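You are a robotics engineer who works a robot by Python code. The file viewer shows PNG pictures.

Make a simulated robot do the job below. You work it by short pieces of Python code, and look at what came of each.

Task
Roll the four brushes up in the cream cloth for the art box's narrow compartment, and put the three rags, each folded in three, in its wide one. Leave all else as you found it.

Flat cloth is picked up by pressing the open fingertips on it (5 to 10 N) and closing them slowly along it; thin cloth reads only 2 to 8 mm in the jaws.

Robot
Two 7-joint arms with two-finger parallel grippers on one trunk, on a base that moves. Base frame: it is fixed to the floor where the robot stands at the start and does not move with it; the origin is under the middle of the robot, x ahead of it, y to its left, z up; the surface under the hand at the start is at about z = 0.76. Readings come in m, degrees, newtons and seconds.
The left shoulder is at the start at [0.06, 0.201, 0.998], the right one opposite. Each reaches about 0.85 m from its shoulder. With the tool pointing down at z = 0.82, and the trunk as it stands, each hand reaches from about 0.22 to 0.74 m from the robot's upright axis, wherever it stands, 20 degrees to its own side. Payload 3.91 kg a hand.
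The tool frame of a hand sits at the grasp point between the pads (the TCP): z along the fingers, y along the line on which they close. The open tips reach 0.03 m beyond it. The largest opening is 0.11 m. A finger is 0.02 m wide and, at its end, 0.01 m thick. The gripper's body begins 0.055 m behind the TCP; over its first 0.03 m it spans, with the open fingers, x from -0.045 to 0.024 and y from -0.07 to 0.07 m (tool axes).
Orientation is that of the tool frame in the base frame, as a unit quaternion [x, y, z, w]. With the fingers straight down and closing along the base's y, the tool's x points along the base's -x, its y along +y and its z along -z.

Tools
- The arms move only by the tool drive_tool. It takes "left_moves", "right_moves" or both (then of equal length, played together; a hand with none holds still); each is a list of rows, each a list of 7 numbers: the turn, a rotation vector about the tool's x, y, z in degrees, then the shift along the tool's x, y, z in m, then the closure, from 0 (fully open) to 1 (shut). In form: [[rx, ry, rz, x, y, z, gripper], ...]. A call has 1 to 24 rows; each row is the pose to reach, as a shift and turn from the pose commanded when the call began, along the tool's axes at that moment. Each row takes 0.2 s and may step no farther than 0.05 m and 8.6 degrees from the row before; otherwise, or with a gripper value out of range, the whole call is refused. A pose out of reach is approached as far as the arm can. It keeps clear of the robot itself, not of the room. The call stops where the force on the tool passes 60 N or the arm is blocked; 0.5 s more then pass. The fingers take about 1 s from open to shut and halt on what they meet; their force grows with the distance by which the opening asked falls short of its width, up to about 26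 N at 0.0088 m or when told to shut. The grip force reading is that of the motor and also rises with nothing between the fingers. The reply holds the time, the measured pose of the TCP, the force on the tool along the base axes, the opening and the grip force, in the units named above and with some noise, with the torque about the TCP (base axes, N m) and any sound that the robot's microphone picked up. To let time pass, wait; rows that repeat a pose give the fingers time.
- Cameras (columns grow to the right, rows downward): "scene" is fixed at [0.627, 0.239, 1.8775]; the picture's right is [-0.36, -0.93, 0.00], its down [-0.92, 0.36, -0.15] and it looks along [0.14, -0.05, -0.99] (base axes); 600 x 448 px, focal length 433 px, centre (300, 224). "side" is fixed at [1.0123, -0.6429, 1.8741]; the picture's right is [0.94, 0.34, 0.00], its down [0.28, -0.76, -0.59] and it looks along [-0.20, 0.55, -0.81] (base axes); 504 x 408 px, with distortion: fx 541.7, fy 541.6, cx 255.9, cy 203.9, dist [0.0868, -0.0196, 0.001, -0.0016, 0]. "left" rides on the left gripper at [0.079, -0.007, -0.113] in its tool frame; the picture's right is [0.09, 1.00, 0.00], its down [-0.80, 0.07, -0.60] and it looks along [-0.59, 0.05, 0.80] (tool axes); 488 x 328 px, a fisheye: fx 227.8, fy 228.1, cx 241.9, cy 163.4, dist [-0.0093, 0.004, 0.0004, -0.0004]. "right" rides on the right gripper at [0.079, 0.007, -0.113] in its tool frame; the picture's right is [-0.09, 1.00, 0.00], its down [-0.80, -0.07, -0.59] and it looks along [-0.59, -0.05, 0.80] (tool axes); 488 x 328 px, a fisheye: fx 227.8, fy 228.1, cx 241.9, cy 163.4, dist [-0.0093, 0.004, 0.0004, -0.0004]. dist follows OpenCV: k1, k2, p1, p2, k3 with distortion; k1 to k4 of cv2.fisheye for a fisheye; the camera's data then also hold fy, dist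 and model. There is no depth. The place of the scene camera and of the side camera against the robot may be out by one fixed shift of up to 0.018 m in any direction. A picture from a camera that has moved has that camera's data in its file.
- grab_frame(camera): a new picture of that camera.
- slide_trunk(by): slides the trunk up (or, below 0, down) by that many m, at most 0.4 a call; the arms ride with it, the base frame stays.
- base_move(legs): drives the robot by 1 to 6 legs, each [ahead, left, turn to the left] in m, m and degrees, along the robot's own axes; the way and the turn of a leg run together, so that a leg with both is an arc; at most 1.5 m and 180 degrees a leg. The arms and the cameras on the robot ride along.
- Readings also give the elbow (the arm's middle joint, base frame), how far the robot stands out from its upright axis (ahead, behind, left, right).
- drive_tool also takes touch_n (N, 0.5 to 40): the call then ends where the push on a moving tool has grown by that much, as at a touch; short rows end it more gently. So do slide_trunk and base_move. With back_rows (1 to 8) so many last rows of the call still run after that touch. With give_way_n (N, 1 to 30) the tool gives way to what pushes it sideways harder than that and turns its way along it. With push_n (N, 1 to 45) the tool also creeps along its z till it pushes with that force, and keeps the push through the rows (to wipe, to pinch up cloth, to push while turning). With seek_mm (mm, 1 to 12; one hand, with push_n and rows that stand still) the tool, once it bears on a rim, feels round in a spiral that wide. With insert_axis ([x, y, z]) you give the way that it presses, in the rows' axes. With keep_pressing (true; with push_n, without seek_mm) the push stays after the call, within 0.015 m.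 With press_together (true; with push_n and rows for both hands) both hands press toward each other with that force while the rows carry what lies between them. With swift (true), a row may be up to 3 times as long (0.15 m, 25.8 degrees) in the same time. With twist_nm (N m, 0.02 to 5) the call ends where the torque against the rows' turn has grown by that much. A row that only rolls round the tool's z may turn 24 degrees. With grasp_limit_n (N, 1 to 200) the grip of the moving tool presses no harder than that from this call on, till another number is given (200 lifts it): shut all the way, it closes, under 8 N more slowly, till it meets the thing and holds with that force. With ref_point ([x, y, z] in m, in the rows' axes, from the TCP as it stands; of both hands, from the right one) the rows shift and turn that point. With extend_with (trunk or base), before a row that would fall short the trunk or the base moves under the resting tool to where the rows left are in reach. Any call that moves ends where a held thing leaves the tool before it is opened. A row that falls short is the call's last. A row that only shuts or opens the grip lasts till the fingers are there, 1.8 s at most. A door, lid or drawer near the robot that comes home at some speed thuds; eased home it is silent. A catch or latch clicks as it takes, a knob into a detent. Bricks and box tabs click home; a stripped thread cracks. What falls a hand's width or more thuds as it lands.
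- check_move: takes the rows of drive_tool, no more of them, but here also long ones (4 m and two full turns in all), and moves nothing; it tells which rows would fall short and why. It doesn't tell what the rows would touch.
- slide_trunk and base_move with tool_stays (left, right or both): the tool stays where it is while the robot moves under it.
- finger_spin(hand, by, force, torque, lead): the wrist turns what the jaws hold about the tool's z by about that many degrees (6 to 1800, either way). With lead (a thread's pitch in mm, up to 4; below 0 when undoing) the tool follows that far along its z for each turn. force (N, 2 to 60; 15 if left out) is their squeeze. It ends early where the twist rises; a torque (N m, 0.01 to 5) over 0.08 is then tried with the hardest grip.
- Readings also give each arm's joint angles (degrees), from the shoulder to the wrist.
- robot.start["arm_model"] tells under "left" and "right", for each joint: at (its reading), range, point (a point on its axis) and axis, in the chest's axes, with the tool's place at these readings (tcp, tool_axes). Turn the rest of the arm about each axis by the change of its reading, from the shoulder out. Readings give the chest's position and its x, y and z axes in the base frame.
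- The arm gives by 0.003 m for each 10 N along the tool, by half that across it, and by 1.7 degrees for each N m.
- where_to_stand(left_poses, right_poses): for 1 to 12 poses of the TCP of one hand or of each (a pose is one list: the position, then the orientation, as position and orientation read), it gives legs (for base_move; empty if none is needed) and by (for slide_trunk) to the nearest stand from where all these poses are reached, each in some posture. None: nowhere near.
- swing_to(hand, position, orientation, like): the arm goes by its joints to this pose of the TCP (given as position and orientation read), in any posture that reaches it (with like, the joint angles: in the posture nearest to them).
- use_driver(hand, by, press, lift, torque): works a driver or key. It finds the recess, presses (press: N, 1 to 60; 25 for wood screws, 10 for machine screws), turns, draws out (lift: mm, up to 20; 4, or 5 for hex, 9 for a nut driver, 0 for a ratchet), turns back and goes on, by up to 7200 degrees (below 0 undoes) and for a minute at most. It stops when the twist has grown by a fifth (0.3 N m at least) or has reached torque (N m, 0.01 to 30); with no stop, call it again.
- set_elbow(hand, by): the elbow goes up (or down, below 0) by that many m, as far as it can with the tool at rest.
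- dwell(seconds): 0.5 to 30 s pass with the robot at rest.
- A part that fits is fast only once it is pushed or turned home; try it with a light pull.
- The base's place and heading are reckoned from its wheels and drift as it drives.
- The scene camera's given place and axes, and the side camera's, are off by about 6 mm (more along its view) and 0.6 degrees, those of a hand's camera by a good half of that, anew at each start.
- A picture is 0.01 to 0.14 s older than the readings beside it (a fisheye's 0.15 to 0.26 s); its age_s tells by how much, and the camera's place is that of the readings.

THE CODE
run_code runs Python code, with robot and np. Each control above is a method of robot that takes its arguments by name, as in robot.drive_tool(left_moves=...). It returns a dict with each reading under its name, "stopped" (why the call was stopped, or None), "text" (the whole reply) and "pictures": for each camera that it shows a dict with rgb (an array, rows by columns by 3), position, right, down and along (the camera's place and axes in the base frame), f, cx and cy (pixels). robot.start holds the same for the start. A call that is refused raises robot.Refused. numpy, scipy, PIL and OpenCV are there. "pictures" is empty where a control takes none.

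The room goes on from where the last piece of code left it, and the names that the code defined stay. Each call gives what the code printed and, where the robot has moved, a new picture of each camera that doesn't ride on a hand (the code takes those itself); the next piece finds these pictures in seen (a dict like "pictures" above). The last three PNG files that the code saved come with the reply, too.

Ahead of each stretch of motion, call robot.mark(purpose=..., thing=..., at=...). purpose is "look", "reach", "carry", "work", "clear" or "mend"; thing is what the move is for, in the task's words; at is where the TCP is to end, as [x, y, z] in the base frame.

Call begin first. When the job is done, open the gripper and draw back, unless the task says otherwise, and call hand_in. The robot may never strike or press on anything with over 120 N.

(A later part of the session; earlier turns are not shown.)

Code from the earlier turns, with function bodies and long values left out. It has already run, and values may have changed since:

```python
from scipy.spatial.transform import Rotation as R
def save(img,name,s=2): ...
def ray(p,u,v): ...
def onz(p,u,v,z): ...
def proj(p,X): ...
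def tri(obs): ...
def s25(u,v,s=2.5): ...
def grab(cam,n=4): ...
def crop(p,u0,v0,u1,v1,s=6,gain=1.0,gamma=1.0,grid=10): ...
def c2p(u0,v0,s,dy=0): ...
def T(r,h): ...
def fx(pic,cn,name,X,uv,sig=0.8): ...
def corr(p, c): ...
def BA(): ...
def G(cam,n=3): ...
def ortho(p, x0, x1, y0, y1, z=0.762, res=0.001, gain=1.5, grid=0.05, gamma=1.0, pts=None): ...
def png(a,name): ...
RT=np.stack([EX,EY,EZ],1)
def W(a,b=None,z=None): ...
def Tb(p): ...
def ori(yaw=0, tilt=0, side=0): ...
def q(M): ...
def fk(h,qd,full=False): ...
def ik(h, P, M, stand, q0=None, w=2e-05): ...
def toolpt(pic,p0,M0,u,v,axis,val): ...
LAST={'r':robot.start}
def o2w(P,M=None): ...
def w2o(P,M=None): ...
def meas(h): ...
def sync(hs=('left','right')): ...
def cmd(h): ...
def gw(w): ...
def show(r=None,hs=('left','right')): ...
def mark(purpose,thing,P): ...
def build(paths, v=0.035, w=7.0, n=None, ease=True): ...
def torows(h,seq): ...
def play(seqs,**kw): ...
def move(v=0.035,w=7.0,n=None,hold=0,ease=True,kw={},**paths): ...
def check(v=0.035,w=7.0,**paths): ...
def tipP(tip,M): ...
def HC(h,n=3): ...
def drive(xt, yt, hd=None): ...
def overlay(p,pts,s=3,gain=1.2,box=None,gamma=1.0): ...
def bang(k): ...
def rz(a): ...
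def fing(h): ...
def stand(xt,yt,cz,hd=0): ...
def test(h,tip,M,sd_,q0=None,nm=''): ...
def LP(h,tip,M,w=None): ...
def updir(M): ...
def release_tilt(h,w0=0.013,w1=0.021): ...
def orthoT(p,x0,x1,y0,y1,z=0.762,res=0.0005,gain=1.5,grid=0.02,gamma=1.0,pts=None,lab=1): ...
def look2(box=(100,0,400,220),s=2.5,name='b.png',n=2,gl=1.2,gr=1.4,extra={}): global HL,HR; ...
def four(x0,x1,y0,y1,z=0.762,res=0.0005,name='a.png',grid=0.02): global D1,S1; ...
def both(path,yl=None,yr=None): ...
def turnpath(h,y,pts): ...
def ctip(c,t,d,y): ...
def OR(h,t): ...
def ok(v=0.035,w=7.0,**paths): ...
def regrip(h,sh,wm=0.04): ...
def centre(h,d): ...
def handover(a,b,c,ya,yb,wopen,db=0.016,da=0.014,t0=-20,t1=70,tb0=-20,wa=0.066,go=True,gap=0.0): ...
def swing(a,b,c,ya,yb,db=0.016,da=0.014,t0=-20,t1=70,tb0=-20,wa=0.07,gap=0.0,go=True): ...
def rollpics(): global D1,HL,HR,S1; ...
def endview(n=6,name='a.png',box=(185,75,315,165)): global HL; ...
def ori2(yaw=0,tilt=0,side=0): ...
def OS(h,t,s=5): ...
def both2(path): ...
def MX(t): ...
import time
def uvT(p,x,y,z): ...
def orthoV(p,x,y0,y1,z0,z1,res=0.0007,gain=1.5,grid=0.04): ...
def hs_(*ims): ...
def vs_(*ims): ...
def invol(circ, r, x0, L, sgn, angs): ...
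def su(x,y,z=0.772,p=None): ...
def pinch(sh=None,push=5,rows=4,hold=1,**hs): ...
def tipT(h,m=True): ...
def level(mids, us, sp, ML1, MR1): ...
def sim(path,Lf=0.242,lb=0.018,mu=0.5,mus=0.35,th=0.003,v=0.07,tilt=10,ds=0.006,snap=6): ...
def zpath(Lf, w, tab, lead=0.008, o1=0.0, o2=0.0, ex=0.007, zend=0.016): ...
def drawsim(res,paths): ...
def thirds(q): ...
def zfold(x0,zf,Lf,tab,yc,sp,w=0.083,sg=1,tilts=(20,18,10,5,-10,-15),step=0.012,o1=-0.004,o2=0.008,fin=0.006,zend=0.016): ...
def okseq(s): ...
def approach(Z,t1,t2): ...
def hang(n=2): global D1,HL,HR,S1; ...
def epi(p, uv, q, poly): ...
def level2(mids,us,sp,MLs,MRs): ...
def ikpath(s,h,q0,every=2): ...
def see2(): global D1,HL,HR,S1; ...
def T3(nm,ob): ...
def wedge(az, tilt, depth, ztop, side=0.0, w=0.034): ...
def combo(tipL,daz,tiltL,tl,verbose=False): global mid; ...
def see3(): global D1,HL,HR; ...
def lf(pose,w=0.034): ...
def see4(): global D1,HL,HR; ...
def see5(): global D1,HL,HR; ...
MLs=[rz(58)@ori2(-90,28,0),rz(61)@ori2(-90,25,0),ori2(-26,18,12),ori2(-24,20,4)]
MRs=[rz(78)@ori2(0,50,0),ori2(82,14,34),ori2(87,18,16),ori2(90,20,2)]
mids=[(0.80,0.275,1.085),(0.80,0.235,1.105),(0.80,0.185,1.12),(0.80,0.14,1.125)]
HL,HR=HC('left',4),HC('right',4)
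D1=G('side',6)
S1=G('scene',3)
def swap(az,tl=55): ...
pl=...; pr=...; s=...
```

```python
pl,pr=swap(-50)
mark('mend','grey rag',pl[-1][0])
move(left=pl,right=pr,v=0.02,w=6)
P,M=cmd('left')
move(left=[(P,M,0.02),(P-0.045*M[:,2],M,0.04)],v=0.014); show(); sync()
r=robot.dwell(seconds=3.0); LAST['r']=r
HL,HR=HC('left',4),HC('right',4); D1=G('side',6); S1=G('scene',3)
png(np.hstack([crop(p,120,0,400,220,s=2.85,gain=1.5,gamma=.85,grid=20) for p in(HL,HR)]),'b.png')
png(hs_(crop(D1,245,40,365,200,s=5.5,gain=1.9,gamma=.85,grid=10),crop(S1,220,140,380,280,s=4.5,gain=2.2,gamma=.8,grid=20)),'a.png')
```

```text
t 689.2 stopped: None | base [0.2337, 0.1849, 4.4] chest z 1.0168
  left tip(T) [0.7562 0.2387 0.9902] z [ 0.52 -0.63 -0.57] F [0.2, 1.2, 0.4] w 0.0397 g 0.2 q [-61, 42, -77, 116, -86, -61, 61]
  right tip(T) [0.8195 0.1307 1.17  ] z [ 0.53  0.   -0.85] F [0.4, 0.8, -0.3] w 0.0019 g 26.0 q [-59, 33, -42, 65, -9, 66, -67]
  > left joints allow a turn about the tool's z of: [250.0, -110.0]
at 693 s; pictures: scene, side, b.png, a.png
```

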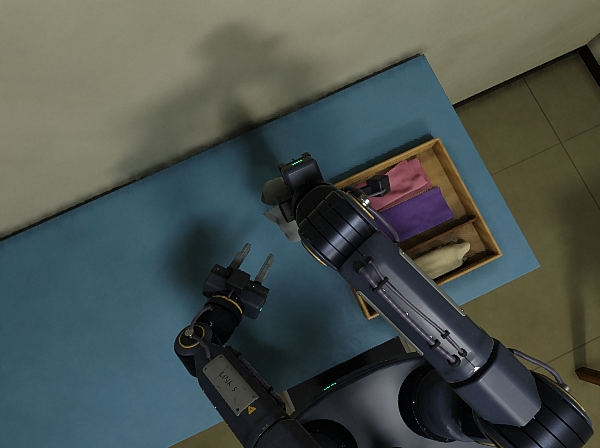

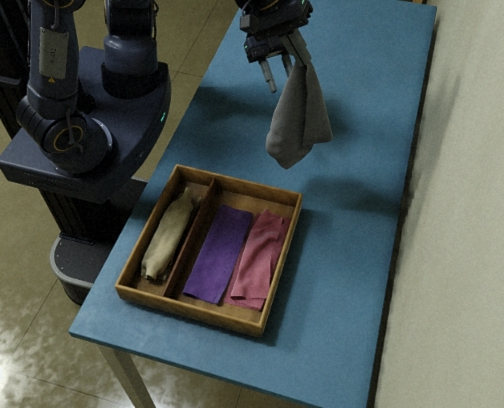

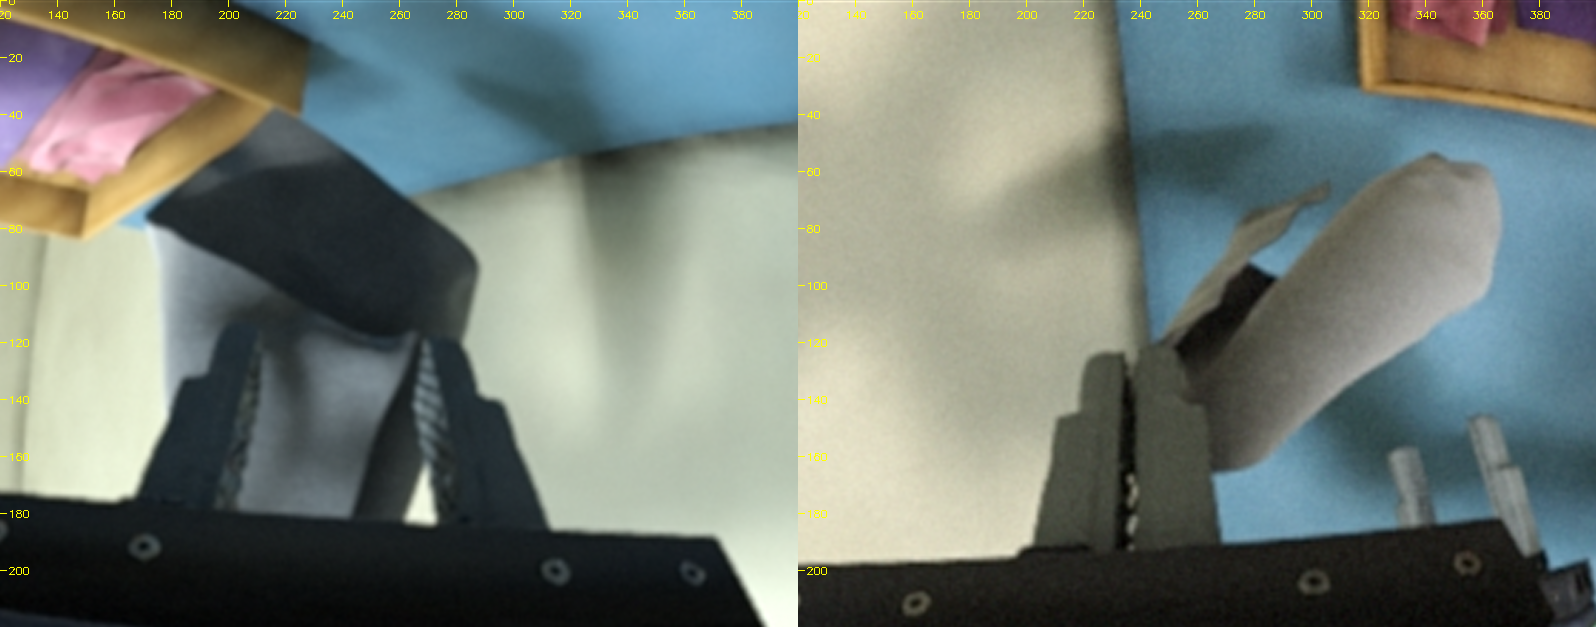

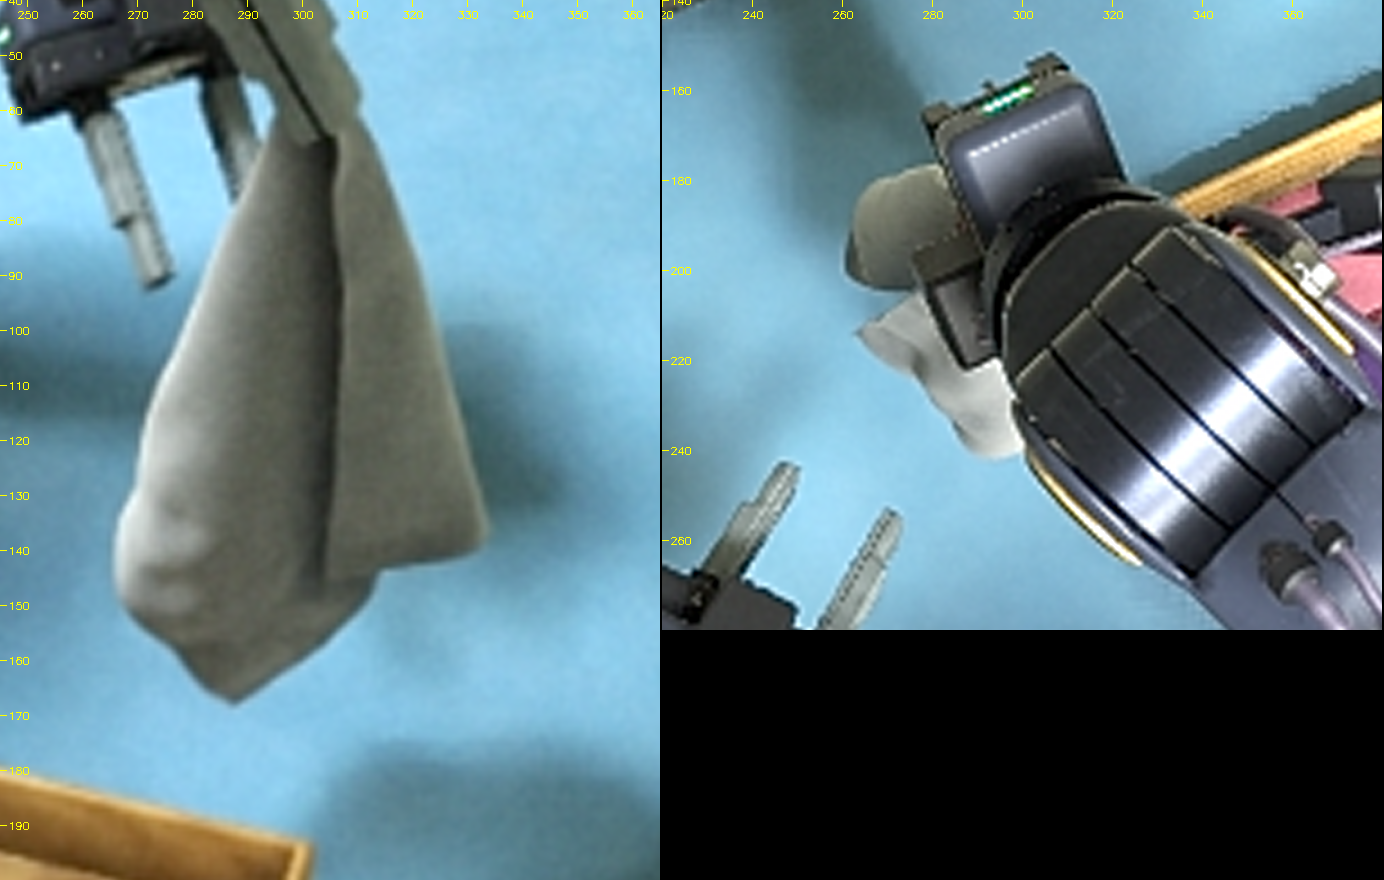

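```python
def T4(nm,ob):
    X,e=tri(ob); print(nm,Tb(X).round(4),e,round(float(np.linalg.norm(Tb(X)-tipT('right'))),3)); return X
HL,HR=HC('left',8),HC('right',6); S1=G('scene',8)
T4('A',[(HL,266,116),(S1,263,214)]); T4('C',[(HR,306,65),(D1,305,145)])
png(hs_(crop(HL,165,60,300,190,s=6,gain=2.4,gamma=.9,grid=10),crop(S1,252,170,312,250,s=10,gain=2.0,gamma=.9,grid=10)),'a.png')
png(crop(HR,230,40,380,180,s=6,gain=1.6,gamma=.9,grid=10),'b.png')
```

```text
A [0.8253 0.1991 0.9648] [0.0016, 0.0016] 0.216
C [0.8365 0.1268 0.9369] [0.0035, 0.0035] 0.234
at 694 s; pictures: a.png, b.png
```

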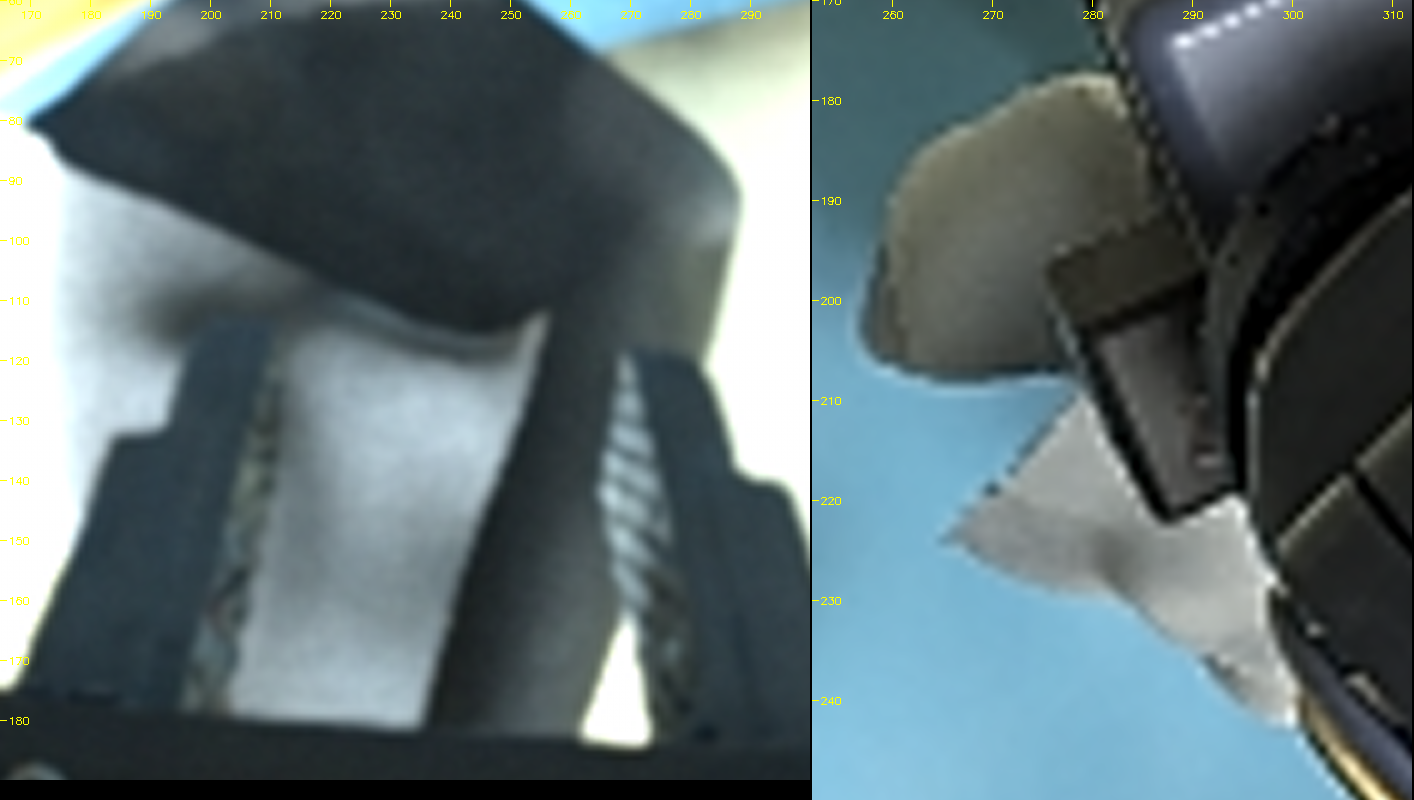

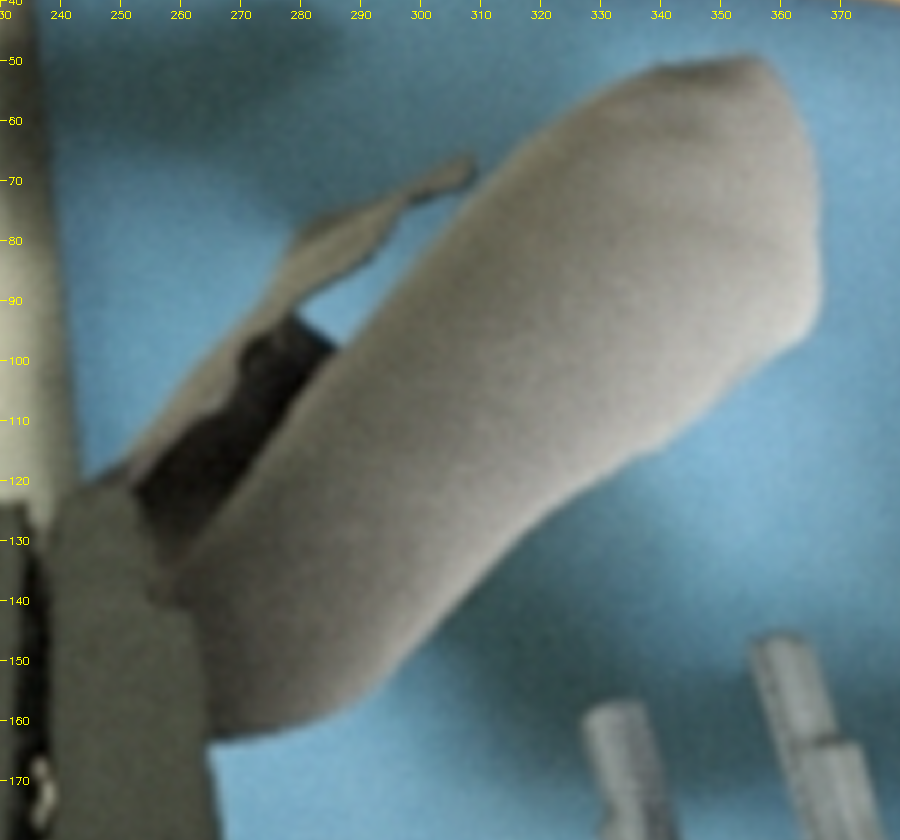

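```python
Mr=rz(65)@ori2(90,32,0); Ml=rz(-70)@ori2(0,58,0)
Ap=np.array([0.84,0.15,1.17])+R.from_euler('z',65,degrees=True).apply(np.array([0.812,0.202,0.962])-tipT('right')); print(Ap)
pl=[LP('left',tuple(Ap-0.06*Tb(Ml[:,2])),Ml,0.04)]; pr=[LP('right',(0.84,0.15,1.17),Mr,None)]
mark('mend','grey rag',W(*Ap)-0.015*Ml[:,2])
if ok(left=pl,right=pr,w=5):
    move(left=pl,right=pr,n=16); show(); sync()
    r=robot.dwell(seconds=3.0); LAST['r']=r
def see6():
    global HL,HR,D1,S1
    HL,HR=HC('left',4),HC('right',4); D1=G('side',6); S1=G('scene',6)
    png(hs_(crop(HL,165,60,310,190,s=5.5,gain=2.2,gamma=.85,grid=10),crop(HR,230,30,390,190,s=4.5,gain=1.6,gamma=.85,grid=10)),'b.png')
    png(hs_(crop(D1,255,40,365,190,s=5.5,gain=1.9,gamma=.85,grid=10),crop(S1,230,160,330,260,s=8,gain=2.2,gamma=.8,grid=10)),'a.png')
see6()
```

```text
[0.77236982 0.17338767 0.961877  ]
15 rows: every row is in reach
t 698.8 stopped: None | base [0.2337, 0.1849, 4.4] chest z 1.0166
  left tip(T) [0.7548 0.2201 0.9947] z [ 0.3  -0.79 -0.53] F [0.2, 0.7, 0.4] w 0.0397 g 0.0 q [-48, 44, -69, 106, -94, -77, 55]
  right tip(T) [0.8406 0.1499 1.1698] z [ 0.22  0.48 -0.85] F [0.7, 0.7, -0.2] w 0.0019 g 26.4 q [-27, 38, -12, 46, 12, 82, -140]
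  > left joints allow a turn about the tool's z of: [230.0, -110.0]
  > right joints allow a turn about the tool's z of: [330.0, -30.0]
at 702 s; pictures: scene, side, b.png, a.png
```

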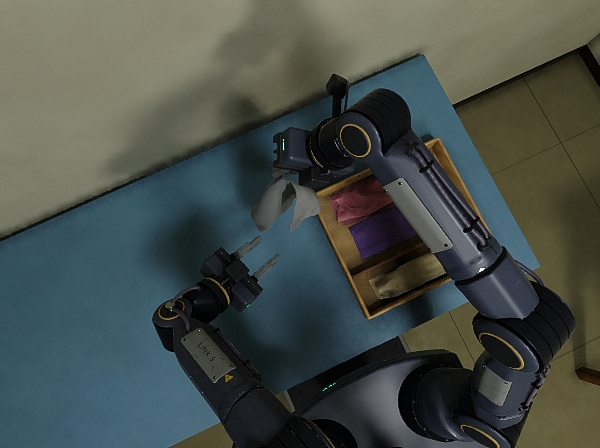

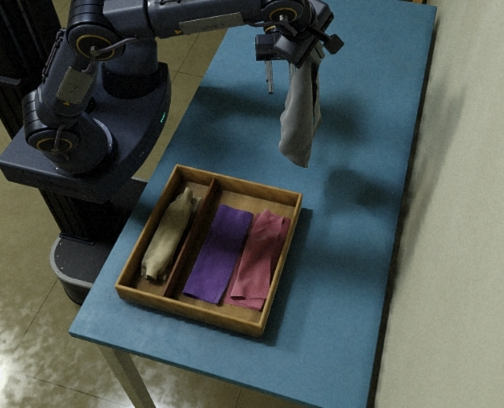

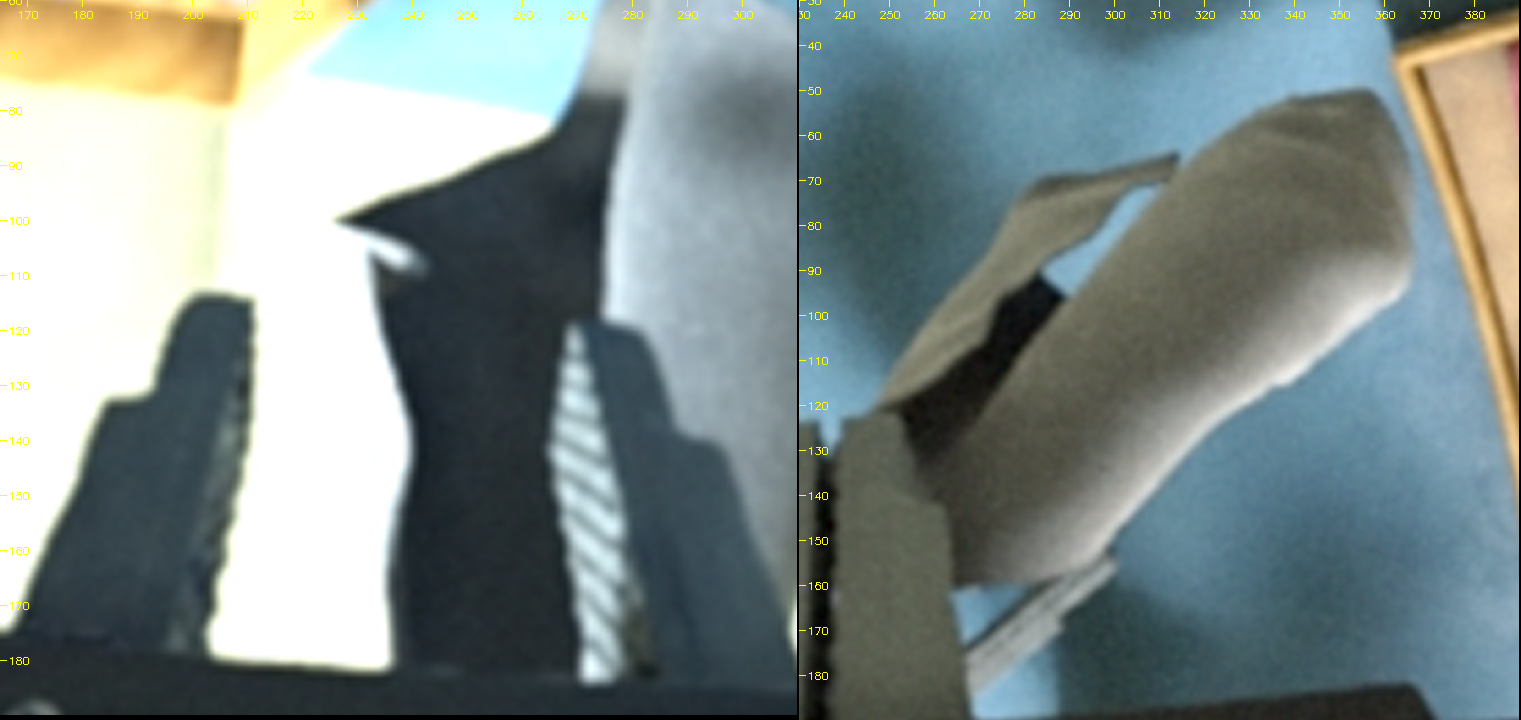

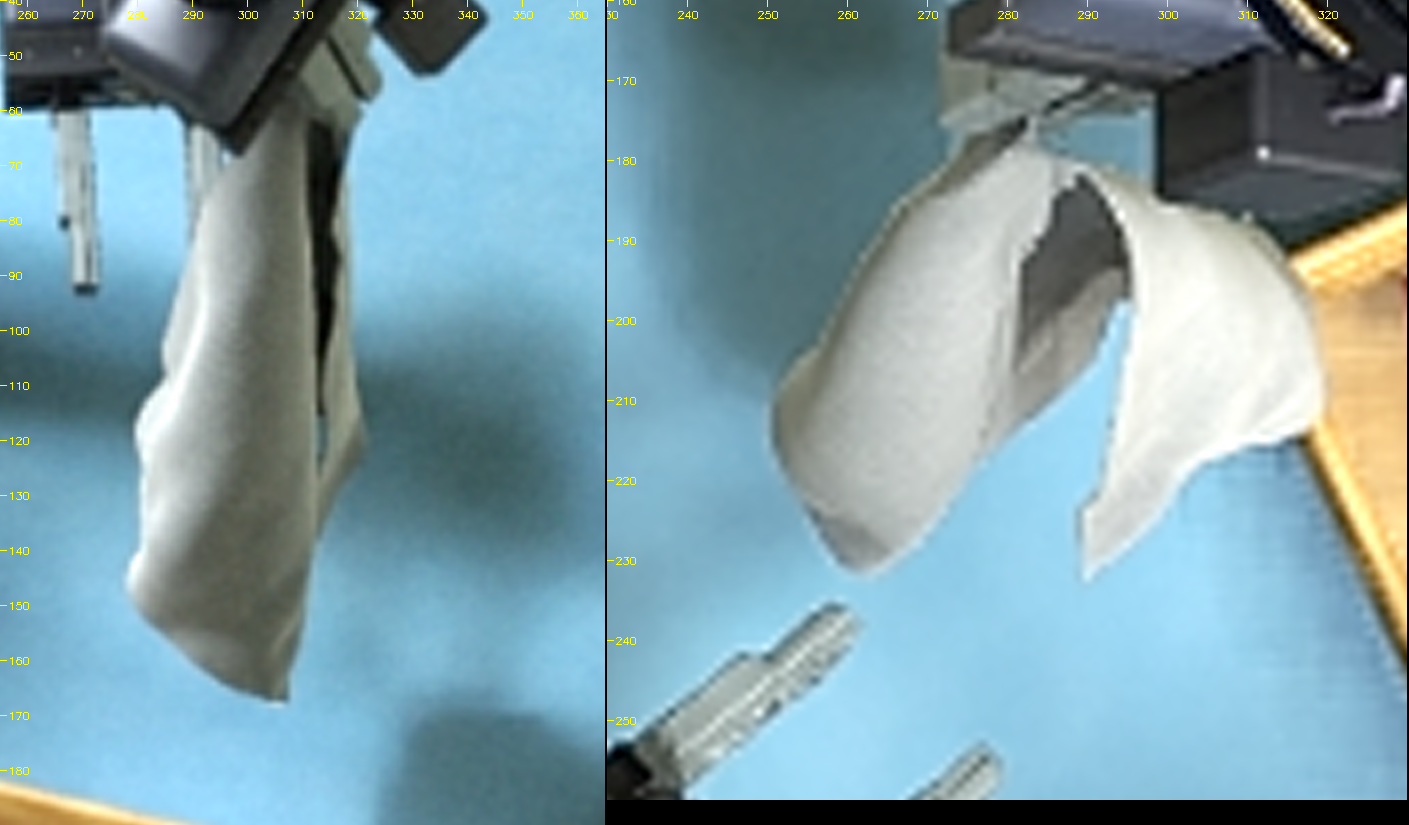

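```python
HL=HC('left',8); S1=G('scene',8)
png(hs_(crop(HL,190,80,280,185,s=8,gain=1.15,gamma=1.0,grid=10),crop(S1,270,195,325,245,s=14,gain=1.7,gamma=1.2,grid=10)),'a.png')
for uv in((243,109),(232,105),(237,107)): T4('A',[(HL,*uv),(S1,290,232.5)])
```

```text
A [0.7713 0.166  0.9702] [0.0074, 0.0074] 0.212
A [0.7664 0.1638 0.9674] [0.0017, 0.0017] 0.216
A [0.7686 0.1648 0.9689] [0.0043, 0.0043] 0.214
at 702 s; pictures: a.png
```

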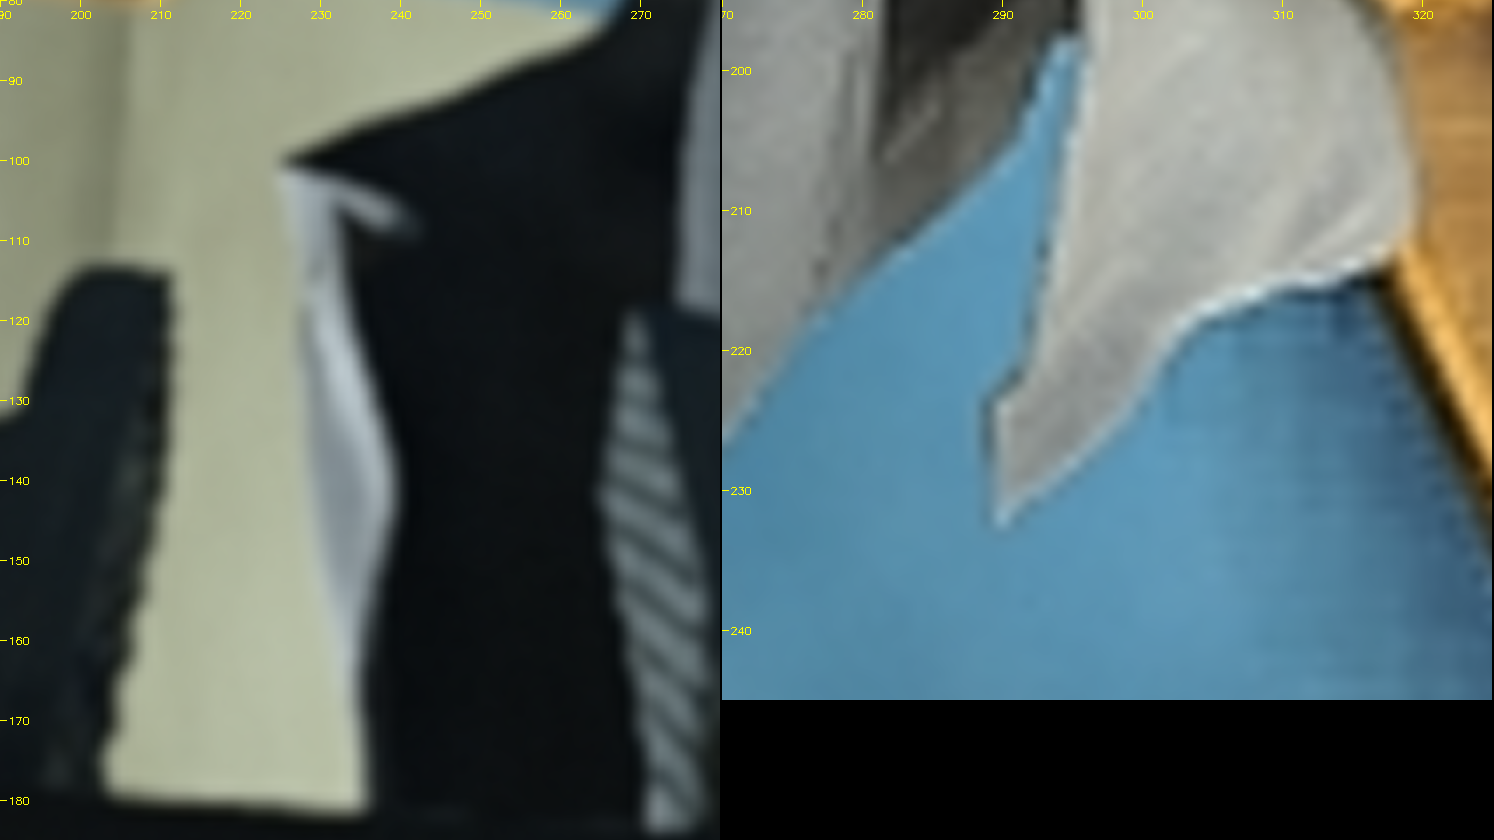

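```python
S1s=dict(S1); S1s['position']=S1['position']+RT@np.array([0.003,0.005,0])
Ca=T4('A',[(HL,231,103),(S1s,290,232.5)]); o,d=ray(HL,231,103); Ca=o+d*((Ca-o)@d); print(Tb(Ca)); HLa=HL
Pg=Ca+Ml@np.array([-0.008,0.0,0.015])
p=[LP('left',tuple(Tb(Pg-0.03*Ml[:,2])),Ml,0.038),LP('left',tuple(Tb(Pg)),Ml,0.036)]
if ok(left=p,v=0.014): move(left=p,v=0.014); show(hs=('left',))
HL=HC('left',4); S1=G('scene',6)
png(hs_(crop(HL,190,95,290,190,s=8,gain=1.5,gamma=.9,grid=10),crop(S1,260,195,325,260,s=11.5,gain=1.9,gamma=1.0,grid=10)),'a.png')
```

```text
A [0.7668 0.1679 0.9665] [0.0011, 0.0011] 0.217
[0.76570374 0.16755871 0.96640956]
7 rows: every row is in reach
t 703.6 stopped: None | base [0.2337, 0.1849, 4.4] chest z 1.0163
  left tip(T) [0.7721 0.1503 0.9647] z [ 0.29 -0.8  -0.53] F [0.5, 0.7, 0.6] w 0.0367 g 0.0 q [-50, 51, -62, 103, -85, -71, 56]
  > left joints allow a turn about the tool's z of: [230.0, -110.0]
at 704 s; pictures: scene, side, a.png
```

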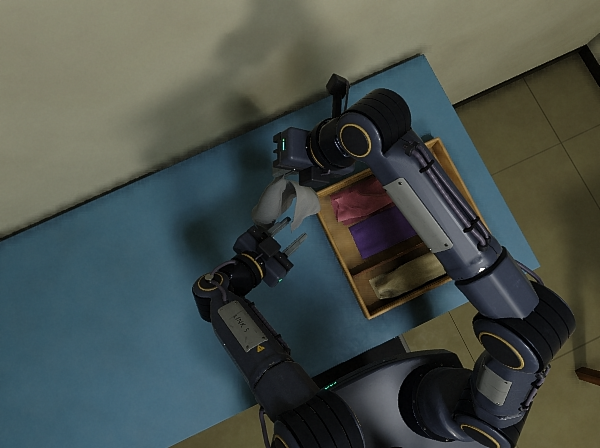

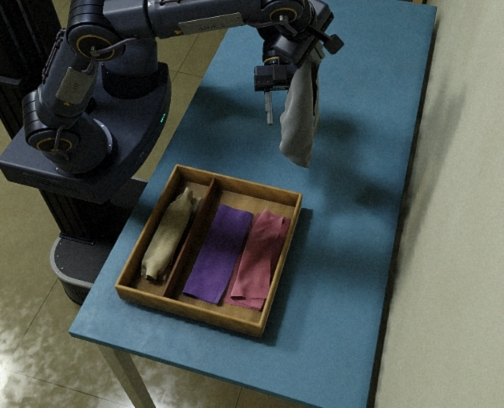

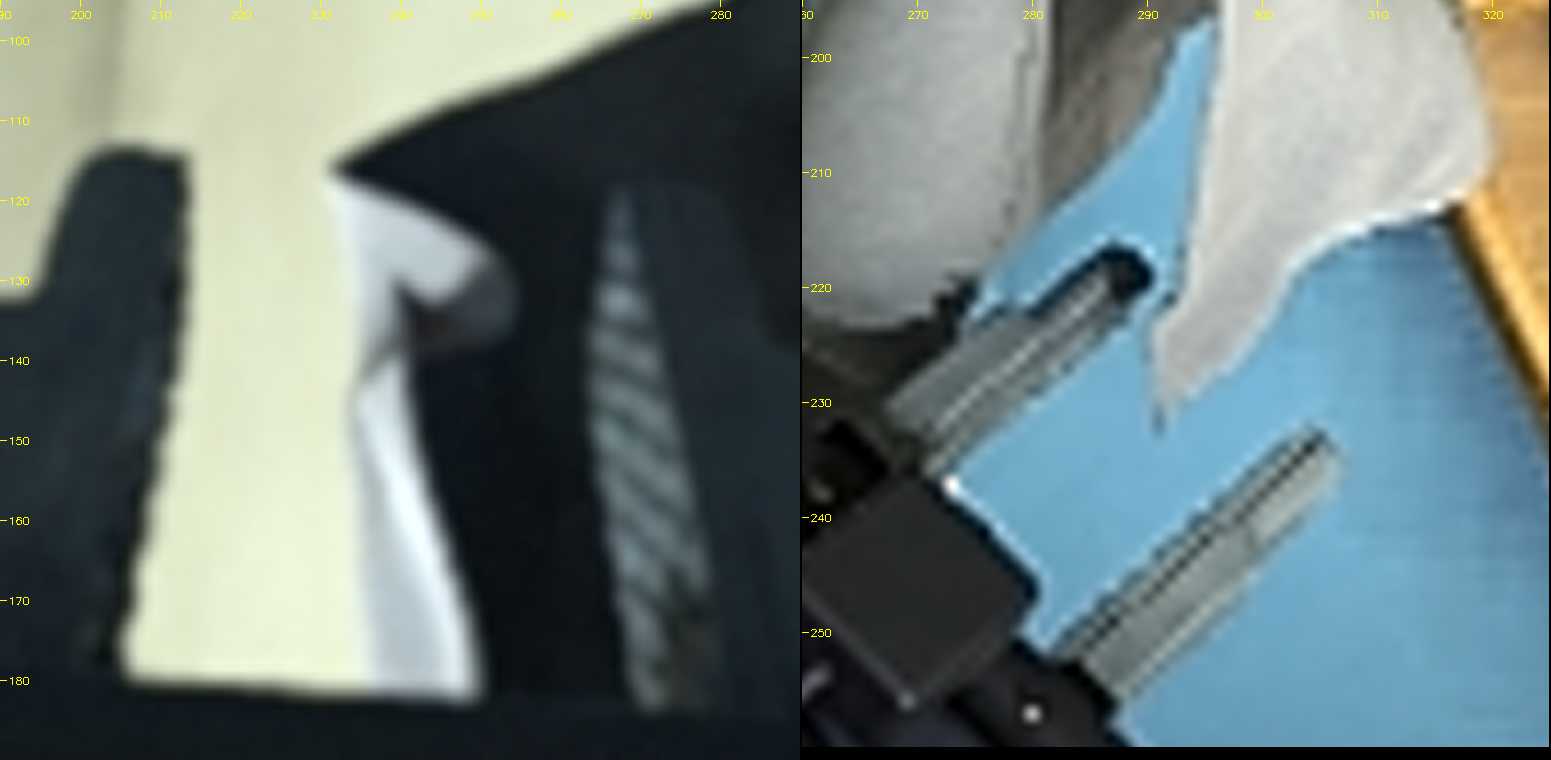

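```python
P,M=meas('left'); tp=P+0.03*M[:,2]
S1s=dict(S1); S1s['position']=S1['position']+RT@np.array([0.003,0.005,0])
for ob in ([(HL,240,131),(HLa,231,103)],[(HL,240,131),(S1s,291,232.5)]):
    X,e=tri(ob); print((M.T@(X-tp)).round(4),e)
move(left=[(None,None,0.0)],n=1,kw=dict(grasp_limit_n=200)); show(); sync()
print(np.linalg.norm(tipT('left')-tipT('right')))
MLs=[rz(-74)@ori2(0,46,0),ori2(-80,14,-30),ori2(-86,14,-12),ori2(-90,14,0),ori2(-90,10,0)]
MRs=[rz(46)@ori2(90,28,0),rz(27)@ori2(90,24,0),rz(10)@ori2(90,18,0),ori2(90,14,0),ori2(90,10,0)]
mids=[(0.795,0.135,1.08),(0.78,0.10,1.095),(0.76,0.04,1.105),(0.73,-0.04,1.10),(0.70,-0.107,1.075)]
pl,pr=level2(mids,[.25,.5,.8,1,1],0.226,MLs,MRs)
s=build(dict(left=pl,right=pr),0.022,6)
print([round(float(np.linalg.norm((a[0]+.03*a[1][:,2])-(b[0]+.03*b[1][:,2]))),3) for a,b in zip(s['left'],s['right'])])
print([Tb(a[0]+.03*a[1][:,2]).round(3).tolist() for a in pl],[Tb(a[0]+.03*a[1][:,2]).round(3).tolist() for a in pr])
ok(left=pl,right=pr,v=0.022,w=6)
HL=HC('left',2); S1=G('scene',3)
png(hs_(crop(HL,190,95,290,190,s=8,gain=1.5,gamma=.9,grid=10),crop(S1,260,195,325,260,s=11.5,gain=1.9,gamma=1.0,grid=10)),'a.png')
```

```text
[ 0.0122 -0.0002 -0.0267] [0.0003, 0.0003]
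[ 0.0063  0.0002 -0.0161] [0.0003, 0.0003]
t 704.6 stopped: None | base [0.2337, 0.1849, 4.4] chest z 1.0163
  left tip(T) [0.772 0.151 0.965] z [ 0.29 -0.8  -0.53] F [0.2, 0.7, 0.5] w 0.0019 g 25.5 q [-50, 51, -62, 103, -85, -71, 56]
  right tip(T) [0.8407 0.1497 1.1698] z [ 0.22  0.48 -0.85] F [0.8, 0.9, -0.4] w 0.0019 g 25.9 q [-27, 38, -12, 45, 12, 82, -140]
  > left joints allow a turn about the tool's z of: [230.0, -110.0]
0.2159982344092548
[0.216, 0.215, 0.216, 0.216, 0.215, 0.215, 0.217, 0.218, 0.218, 0.218, 0.22, 0.223, 0.224, 0.224, 0.224, 0.226, 0.227, 0.227, 0.226, 0.226]
[[0.763, 0.177, 0.986], [0.756, 0.177, 1.022], [0.749, 0.145, 1.073], [0.73, 0.073, 1.1], [0.7, 0.006, 1.075]] [[0.827, 0.093, 1.174], [0.804, 0.023, 1.168], [0.771, -0.065, 1.137], [0.73, -0.153, 1.1], [0.7, -0.22, 1.075]]
20 rows: every row is in reach
at 705 s; pictures: scene, side, a.png
```

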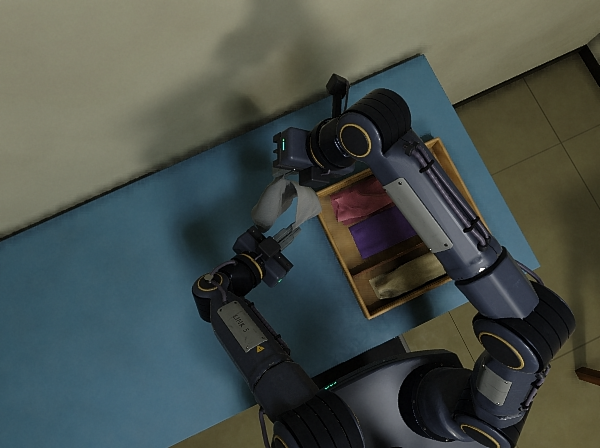

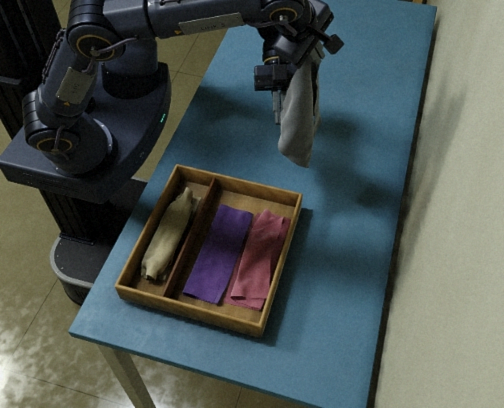

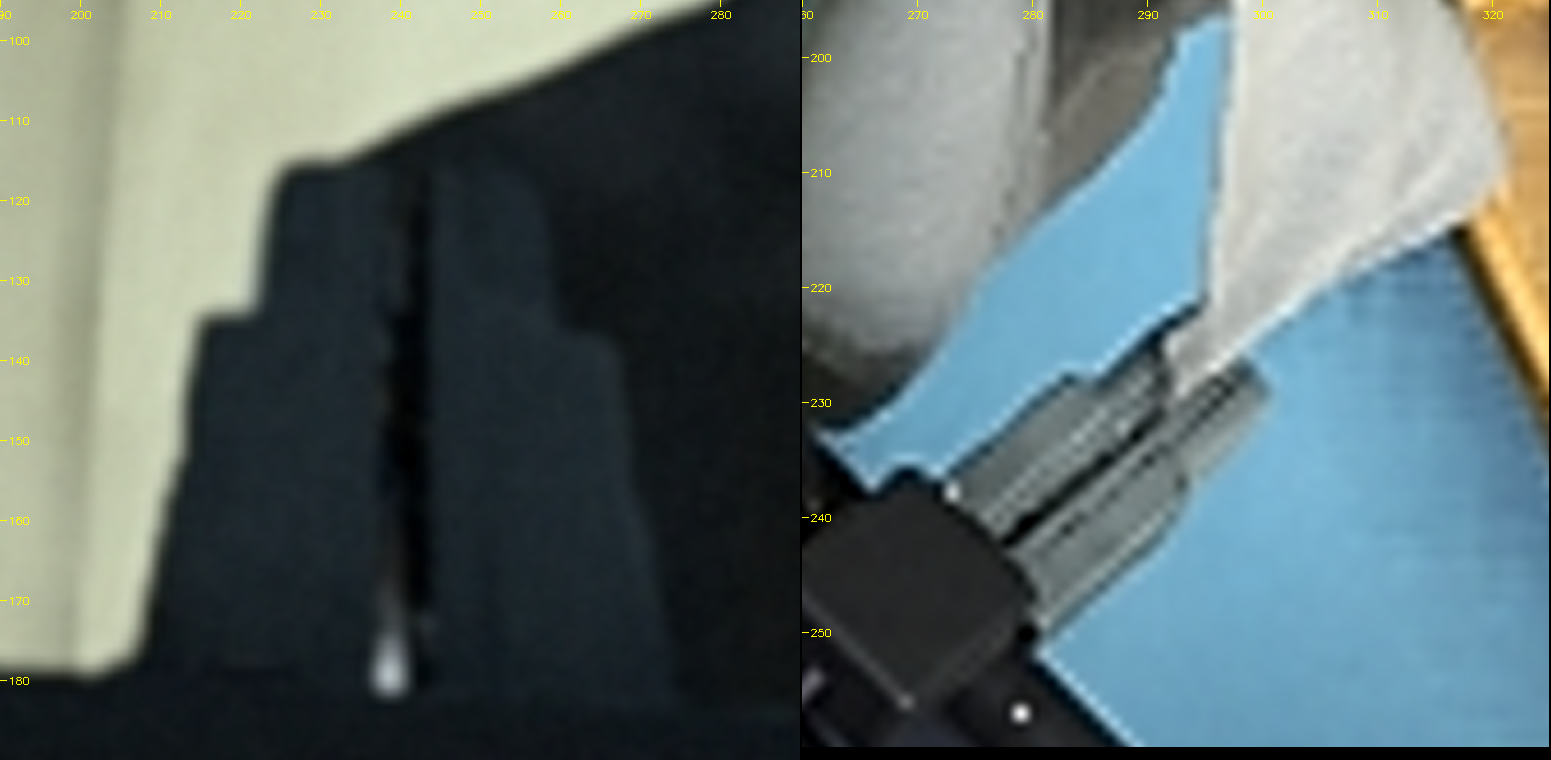

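```python
mark('carry','grey rag',pr[-1][0])
move(left=pl,right=pr,v=0.022,w=6); show(); sync()
tl,tr=tipT('left'),tipT('right')
pl2=[LP('left',(0.70,tl[1]+0.014,1.075),MLs[-1],None)]; pr2=[LP('right',(0.70,tr[1]-0.014,1.075),MRs[-1],None)]
if abs(LAST['r']['right_ft_force'][1]-LAST['r']['left_ft_force'][1])<1.0:
    r=move(left=pl2,right=pr2,v=0.003,ease=False,kw=dict(touch_n=1.5)); show(); sync()
print(np.linalg.norm(tipT('left')-tipT('right')))
time.sleep(2.3)
HL,HR=HC('left',3),HC('right',3); D1=G('side',4); S1=G('scene',3)
png(np.hstack([crop(p,140,20,340,200,s=4,gain=1.4,gamma=.8,grid=10) for p in(HL,HR)]),'b.png')
png(hs_(crop(D1,165,110,310,310,s=4.3,gain=1.9,gamma=.8,grid=10),crop(S1,320,130,500,280,s=5,gain=2.2,gamma=.8,grid=10)),'a.png')
```

```text
t 709.7 stopped: None | base [0.2337, 0.1849, 4.4] chest z 1.017
  left tip(T) [0.6988 0.0066 1.0746] z [ 0.17 -0.01 -0.99] F [0.0, 0.3, 0.6] w 0.0019 g 25.9 q [-78, 71, -84, 53, -131, -95, 110]
  right tip(T) [ 0.7017 -0.2216  1.0746] z [ 0.17  0.   -0.98] F [0.4, 0.7, -0.2] w 0.0019 g 26.3 q [-23, 11, -43, 81, -8, 75, -109]
  > left joints allow a turn about the tool's z of: [290.0, -60.0]
  > right joints allow a turn about the tool's z of: [260.0, -60.0]
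t 711.4 stopped: stopped in row 5 (left hand): the force on the tool changed by as much as was asked; the commanded pose now lies on the row's line, as far along as the tool got | base [0.2337, 0.1849, 4.4] chest z 1.017
  left tip(T) [0.7008 0.0163 1.0752] z [ 0.17  0.01 -0.98] F [0.3, -0.3, 0.3] w 0.0019 g 26.2 q [-78, 70, -85, 55, -132, -95, 108]
  right tip(T) [ 0.7004 -0.2317  1.0739] z [ 0.17  0.   -0.98] F [0.3, 1.3, -0.3] w 0.0019 g 26.2 q [-22, 11, -43, 80, -8, 75, -111]
  > left joints allow a turn about the tool's z of: [290.0, -70.0]
  > right joints allow a turn about the tool's z of: [280.0, -60.0]
0.24798647196088666
at 712 s; pictures: scene, side, b.png, a.png
```

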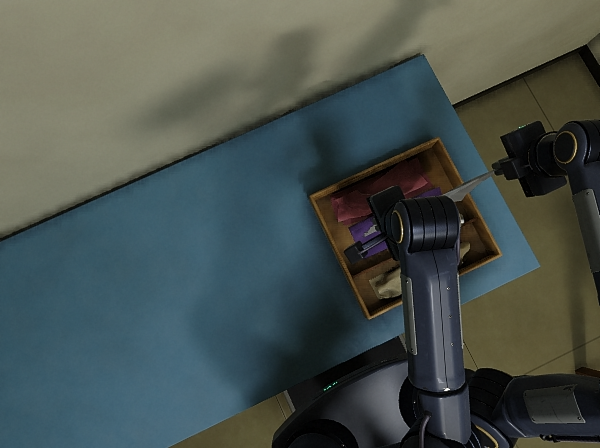

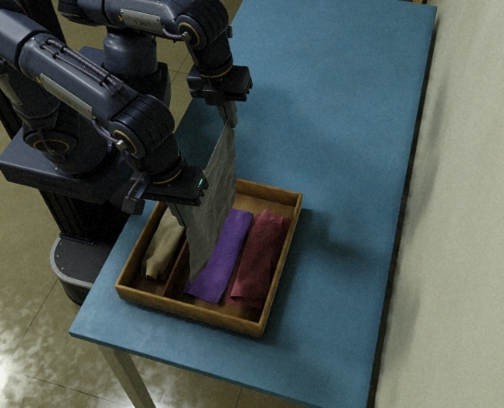

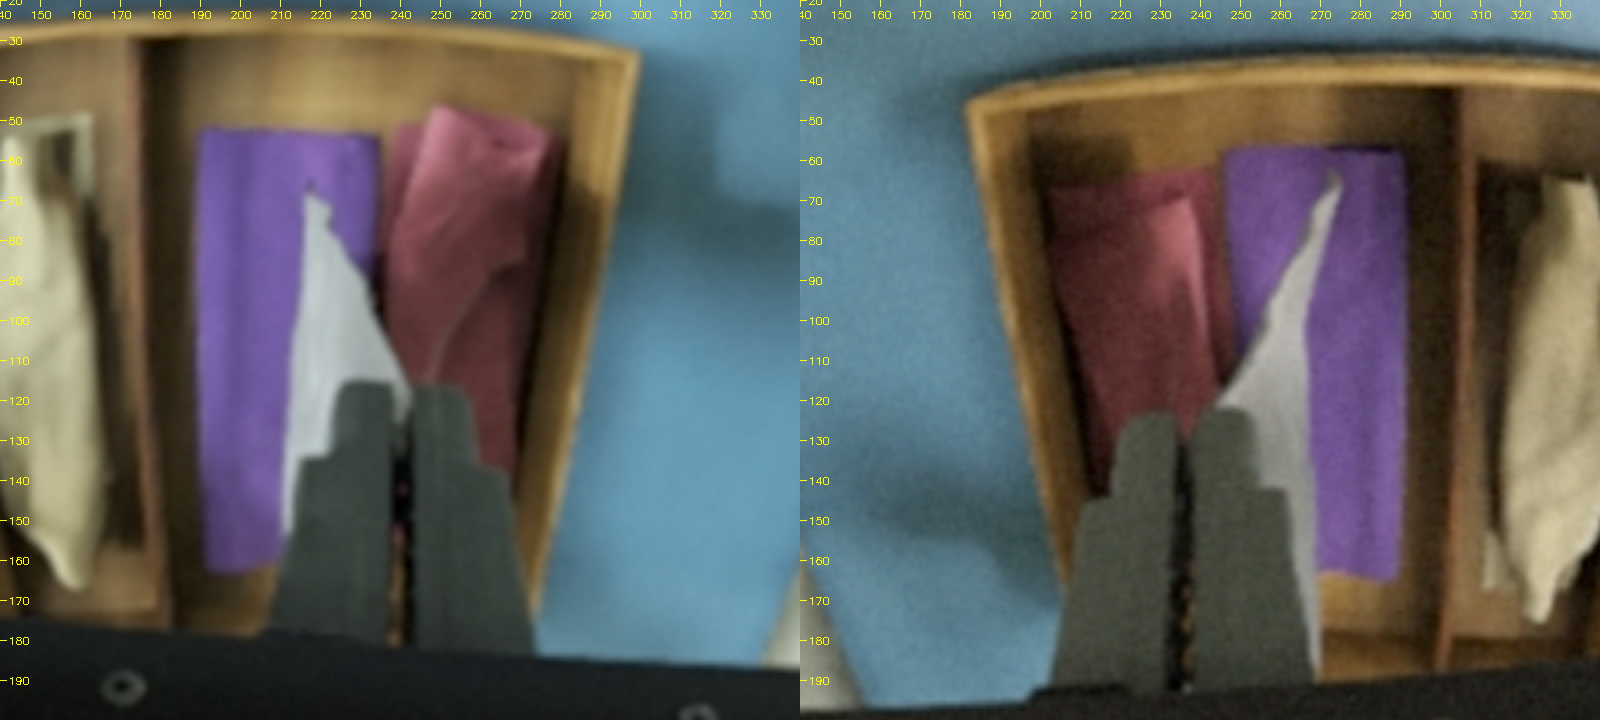

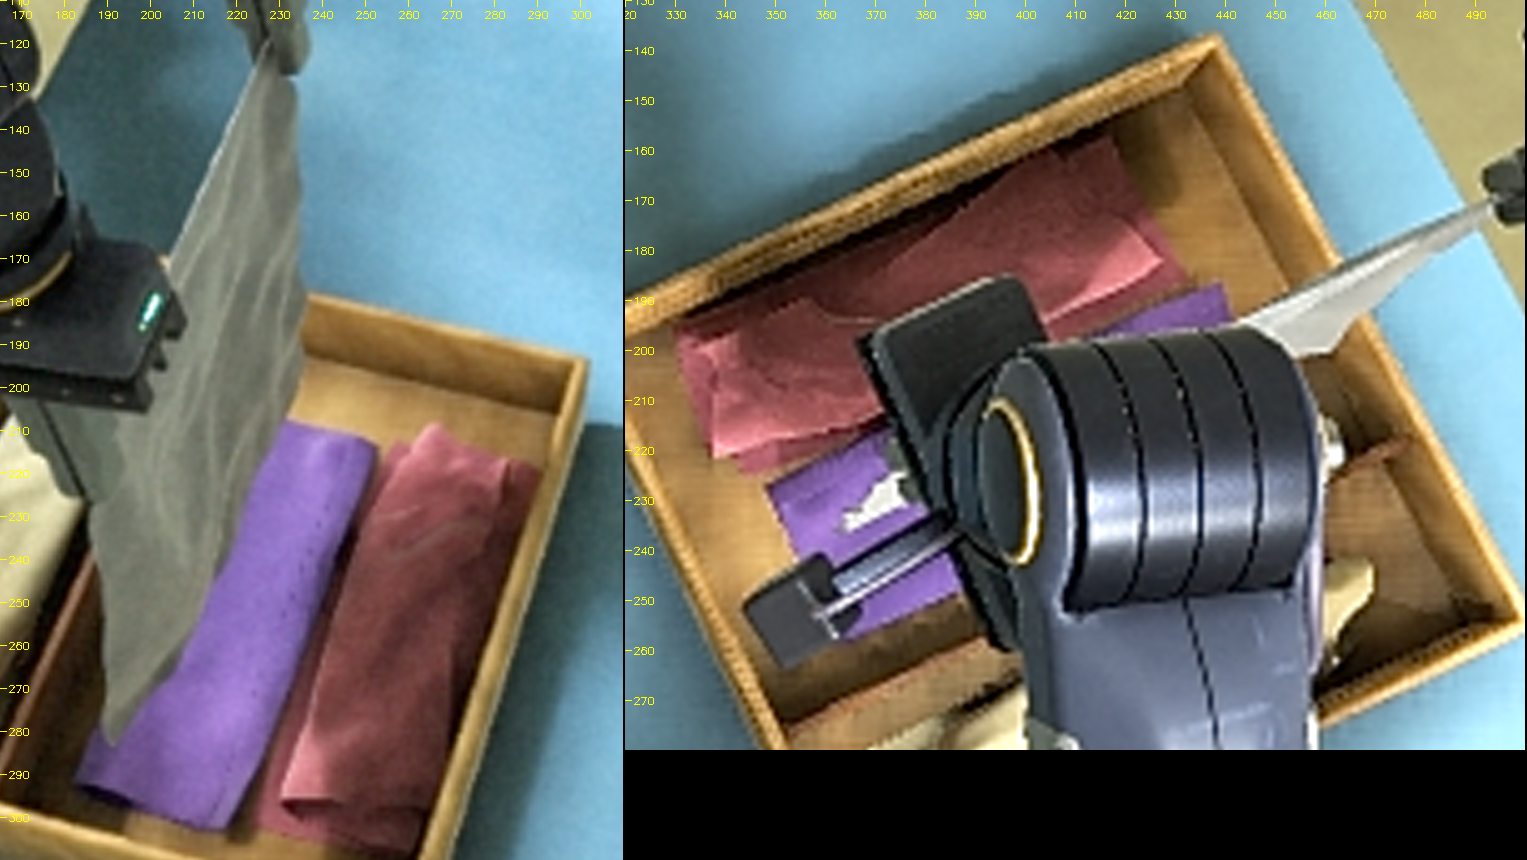

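```python
for ob,h in (([(HL,217.5,65),(D1,235,196)],'left'),([(HL,217.5,65),(S1,362,236)],'left'),([(HR,274,62),(D1,191,283.5)],'right')):
    X,e=tri(ob); print(Tb(X).round(4),e,np.linalg.norm(Tb(X)-tipT(h)).round(4))
print(epi(HL,(217.5,65),D1,[(236,180),(235.5,195),(231,208)]))
Z=zfold(0.659,zf=0.7745,Lf=dict(left=0.240,right=0.240),tab=dict(left=0.017,right=0.017),yc=(-0.1075,-0.1075),sp=0.247,w=0.083,sg=1,tilts=(5,5,5,0,-10,-15))
A_=build({h:[(Z[h][0][0],Z[h][0][1],None)] for h in Z},v=0.012)
S={h:A_[h]+Z[h][1:] for h in Z}; okseq(S)
```

```text
[0.7017 0.0109 0.8362] [0.0032, 0.0032] 0.2391
[0.7053 0.0056 0.8143] [0.0023, 0.0023] 0.2612
[ 0.6828 -0.2371  0.8405] [0.0016, 0.0016] 0.2341
(array([0.7004, 0.0218, 0.8833]), np.float64(0.7))
34 rows: every row is in reach
at 712 s; pictures: scene, side
```

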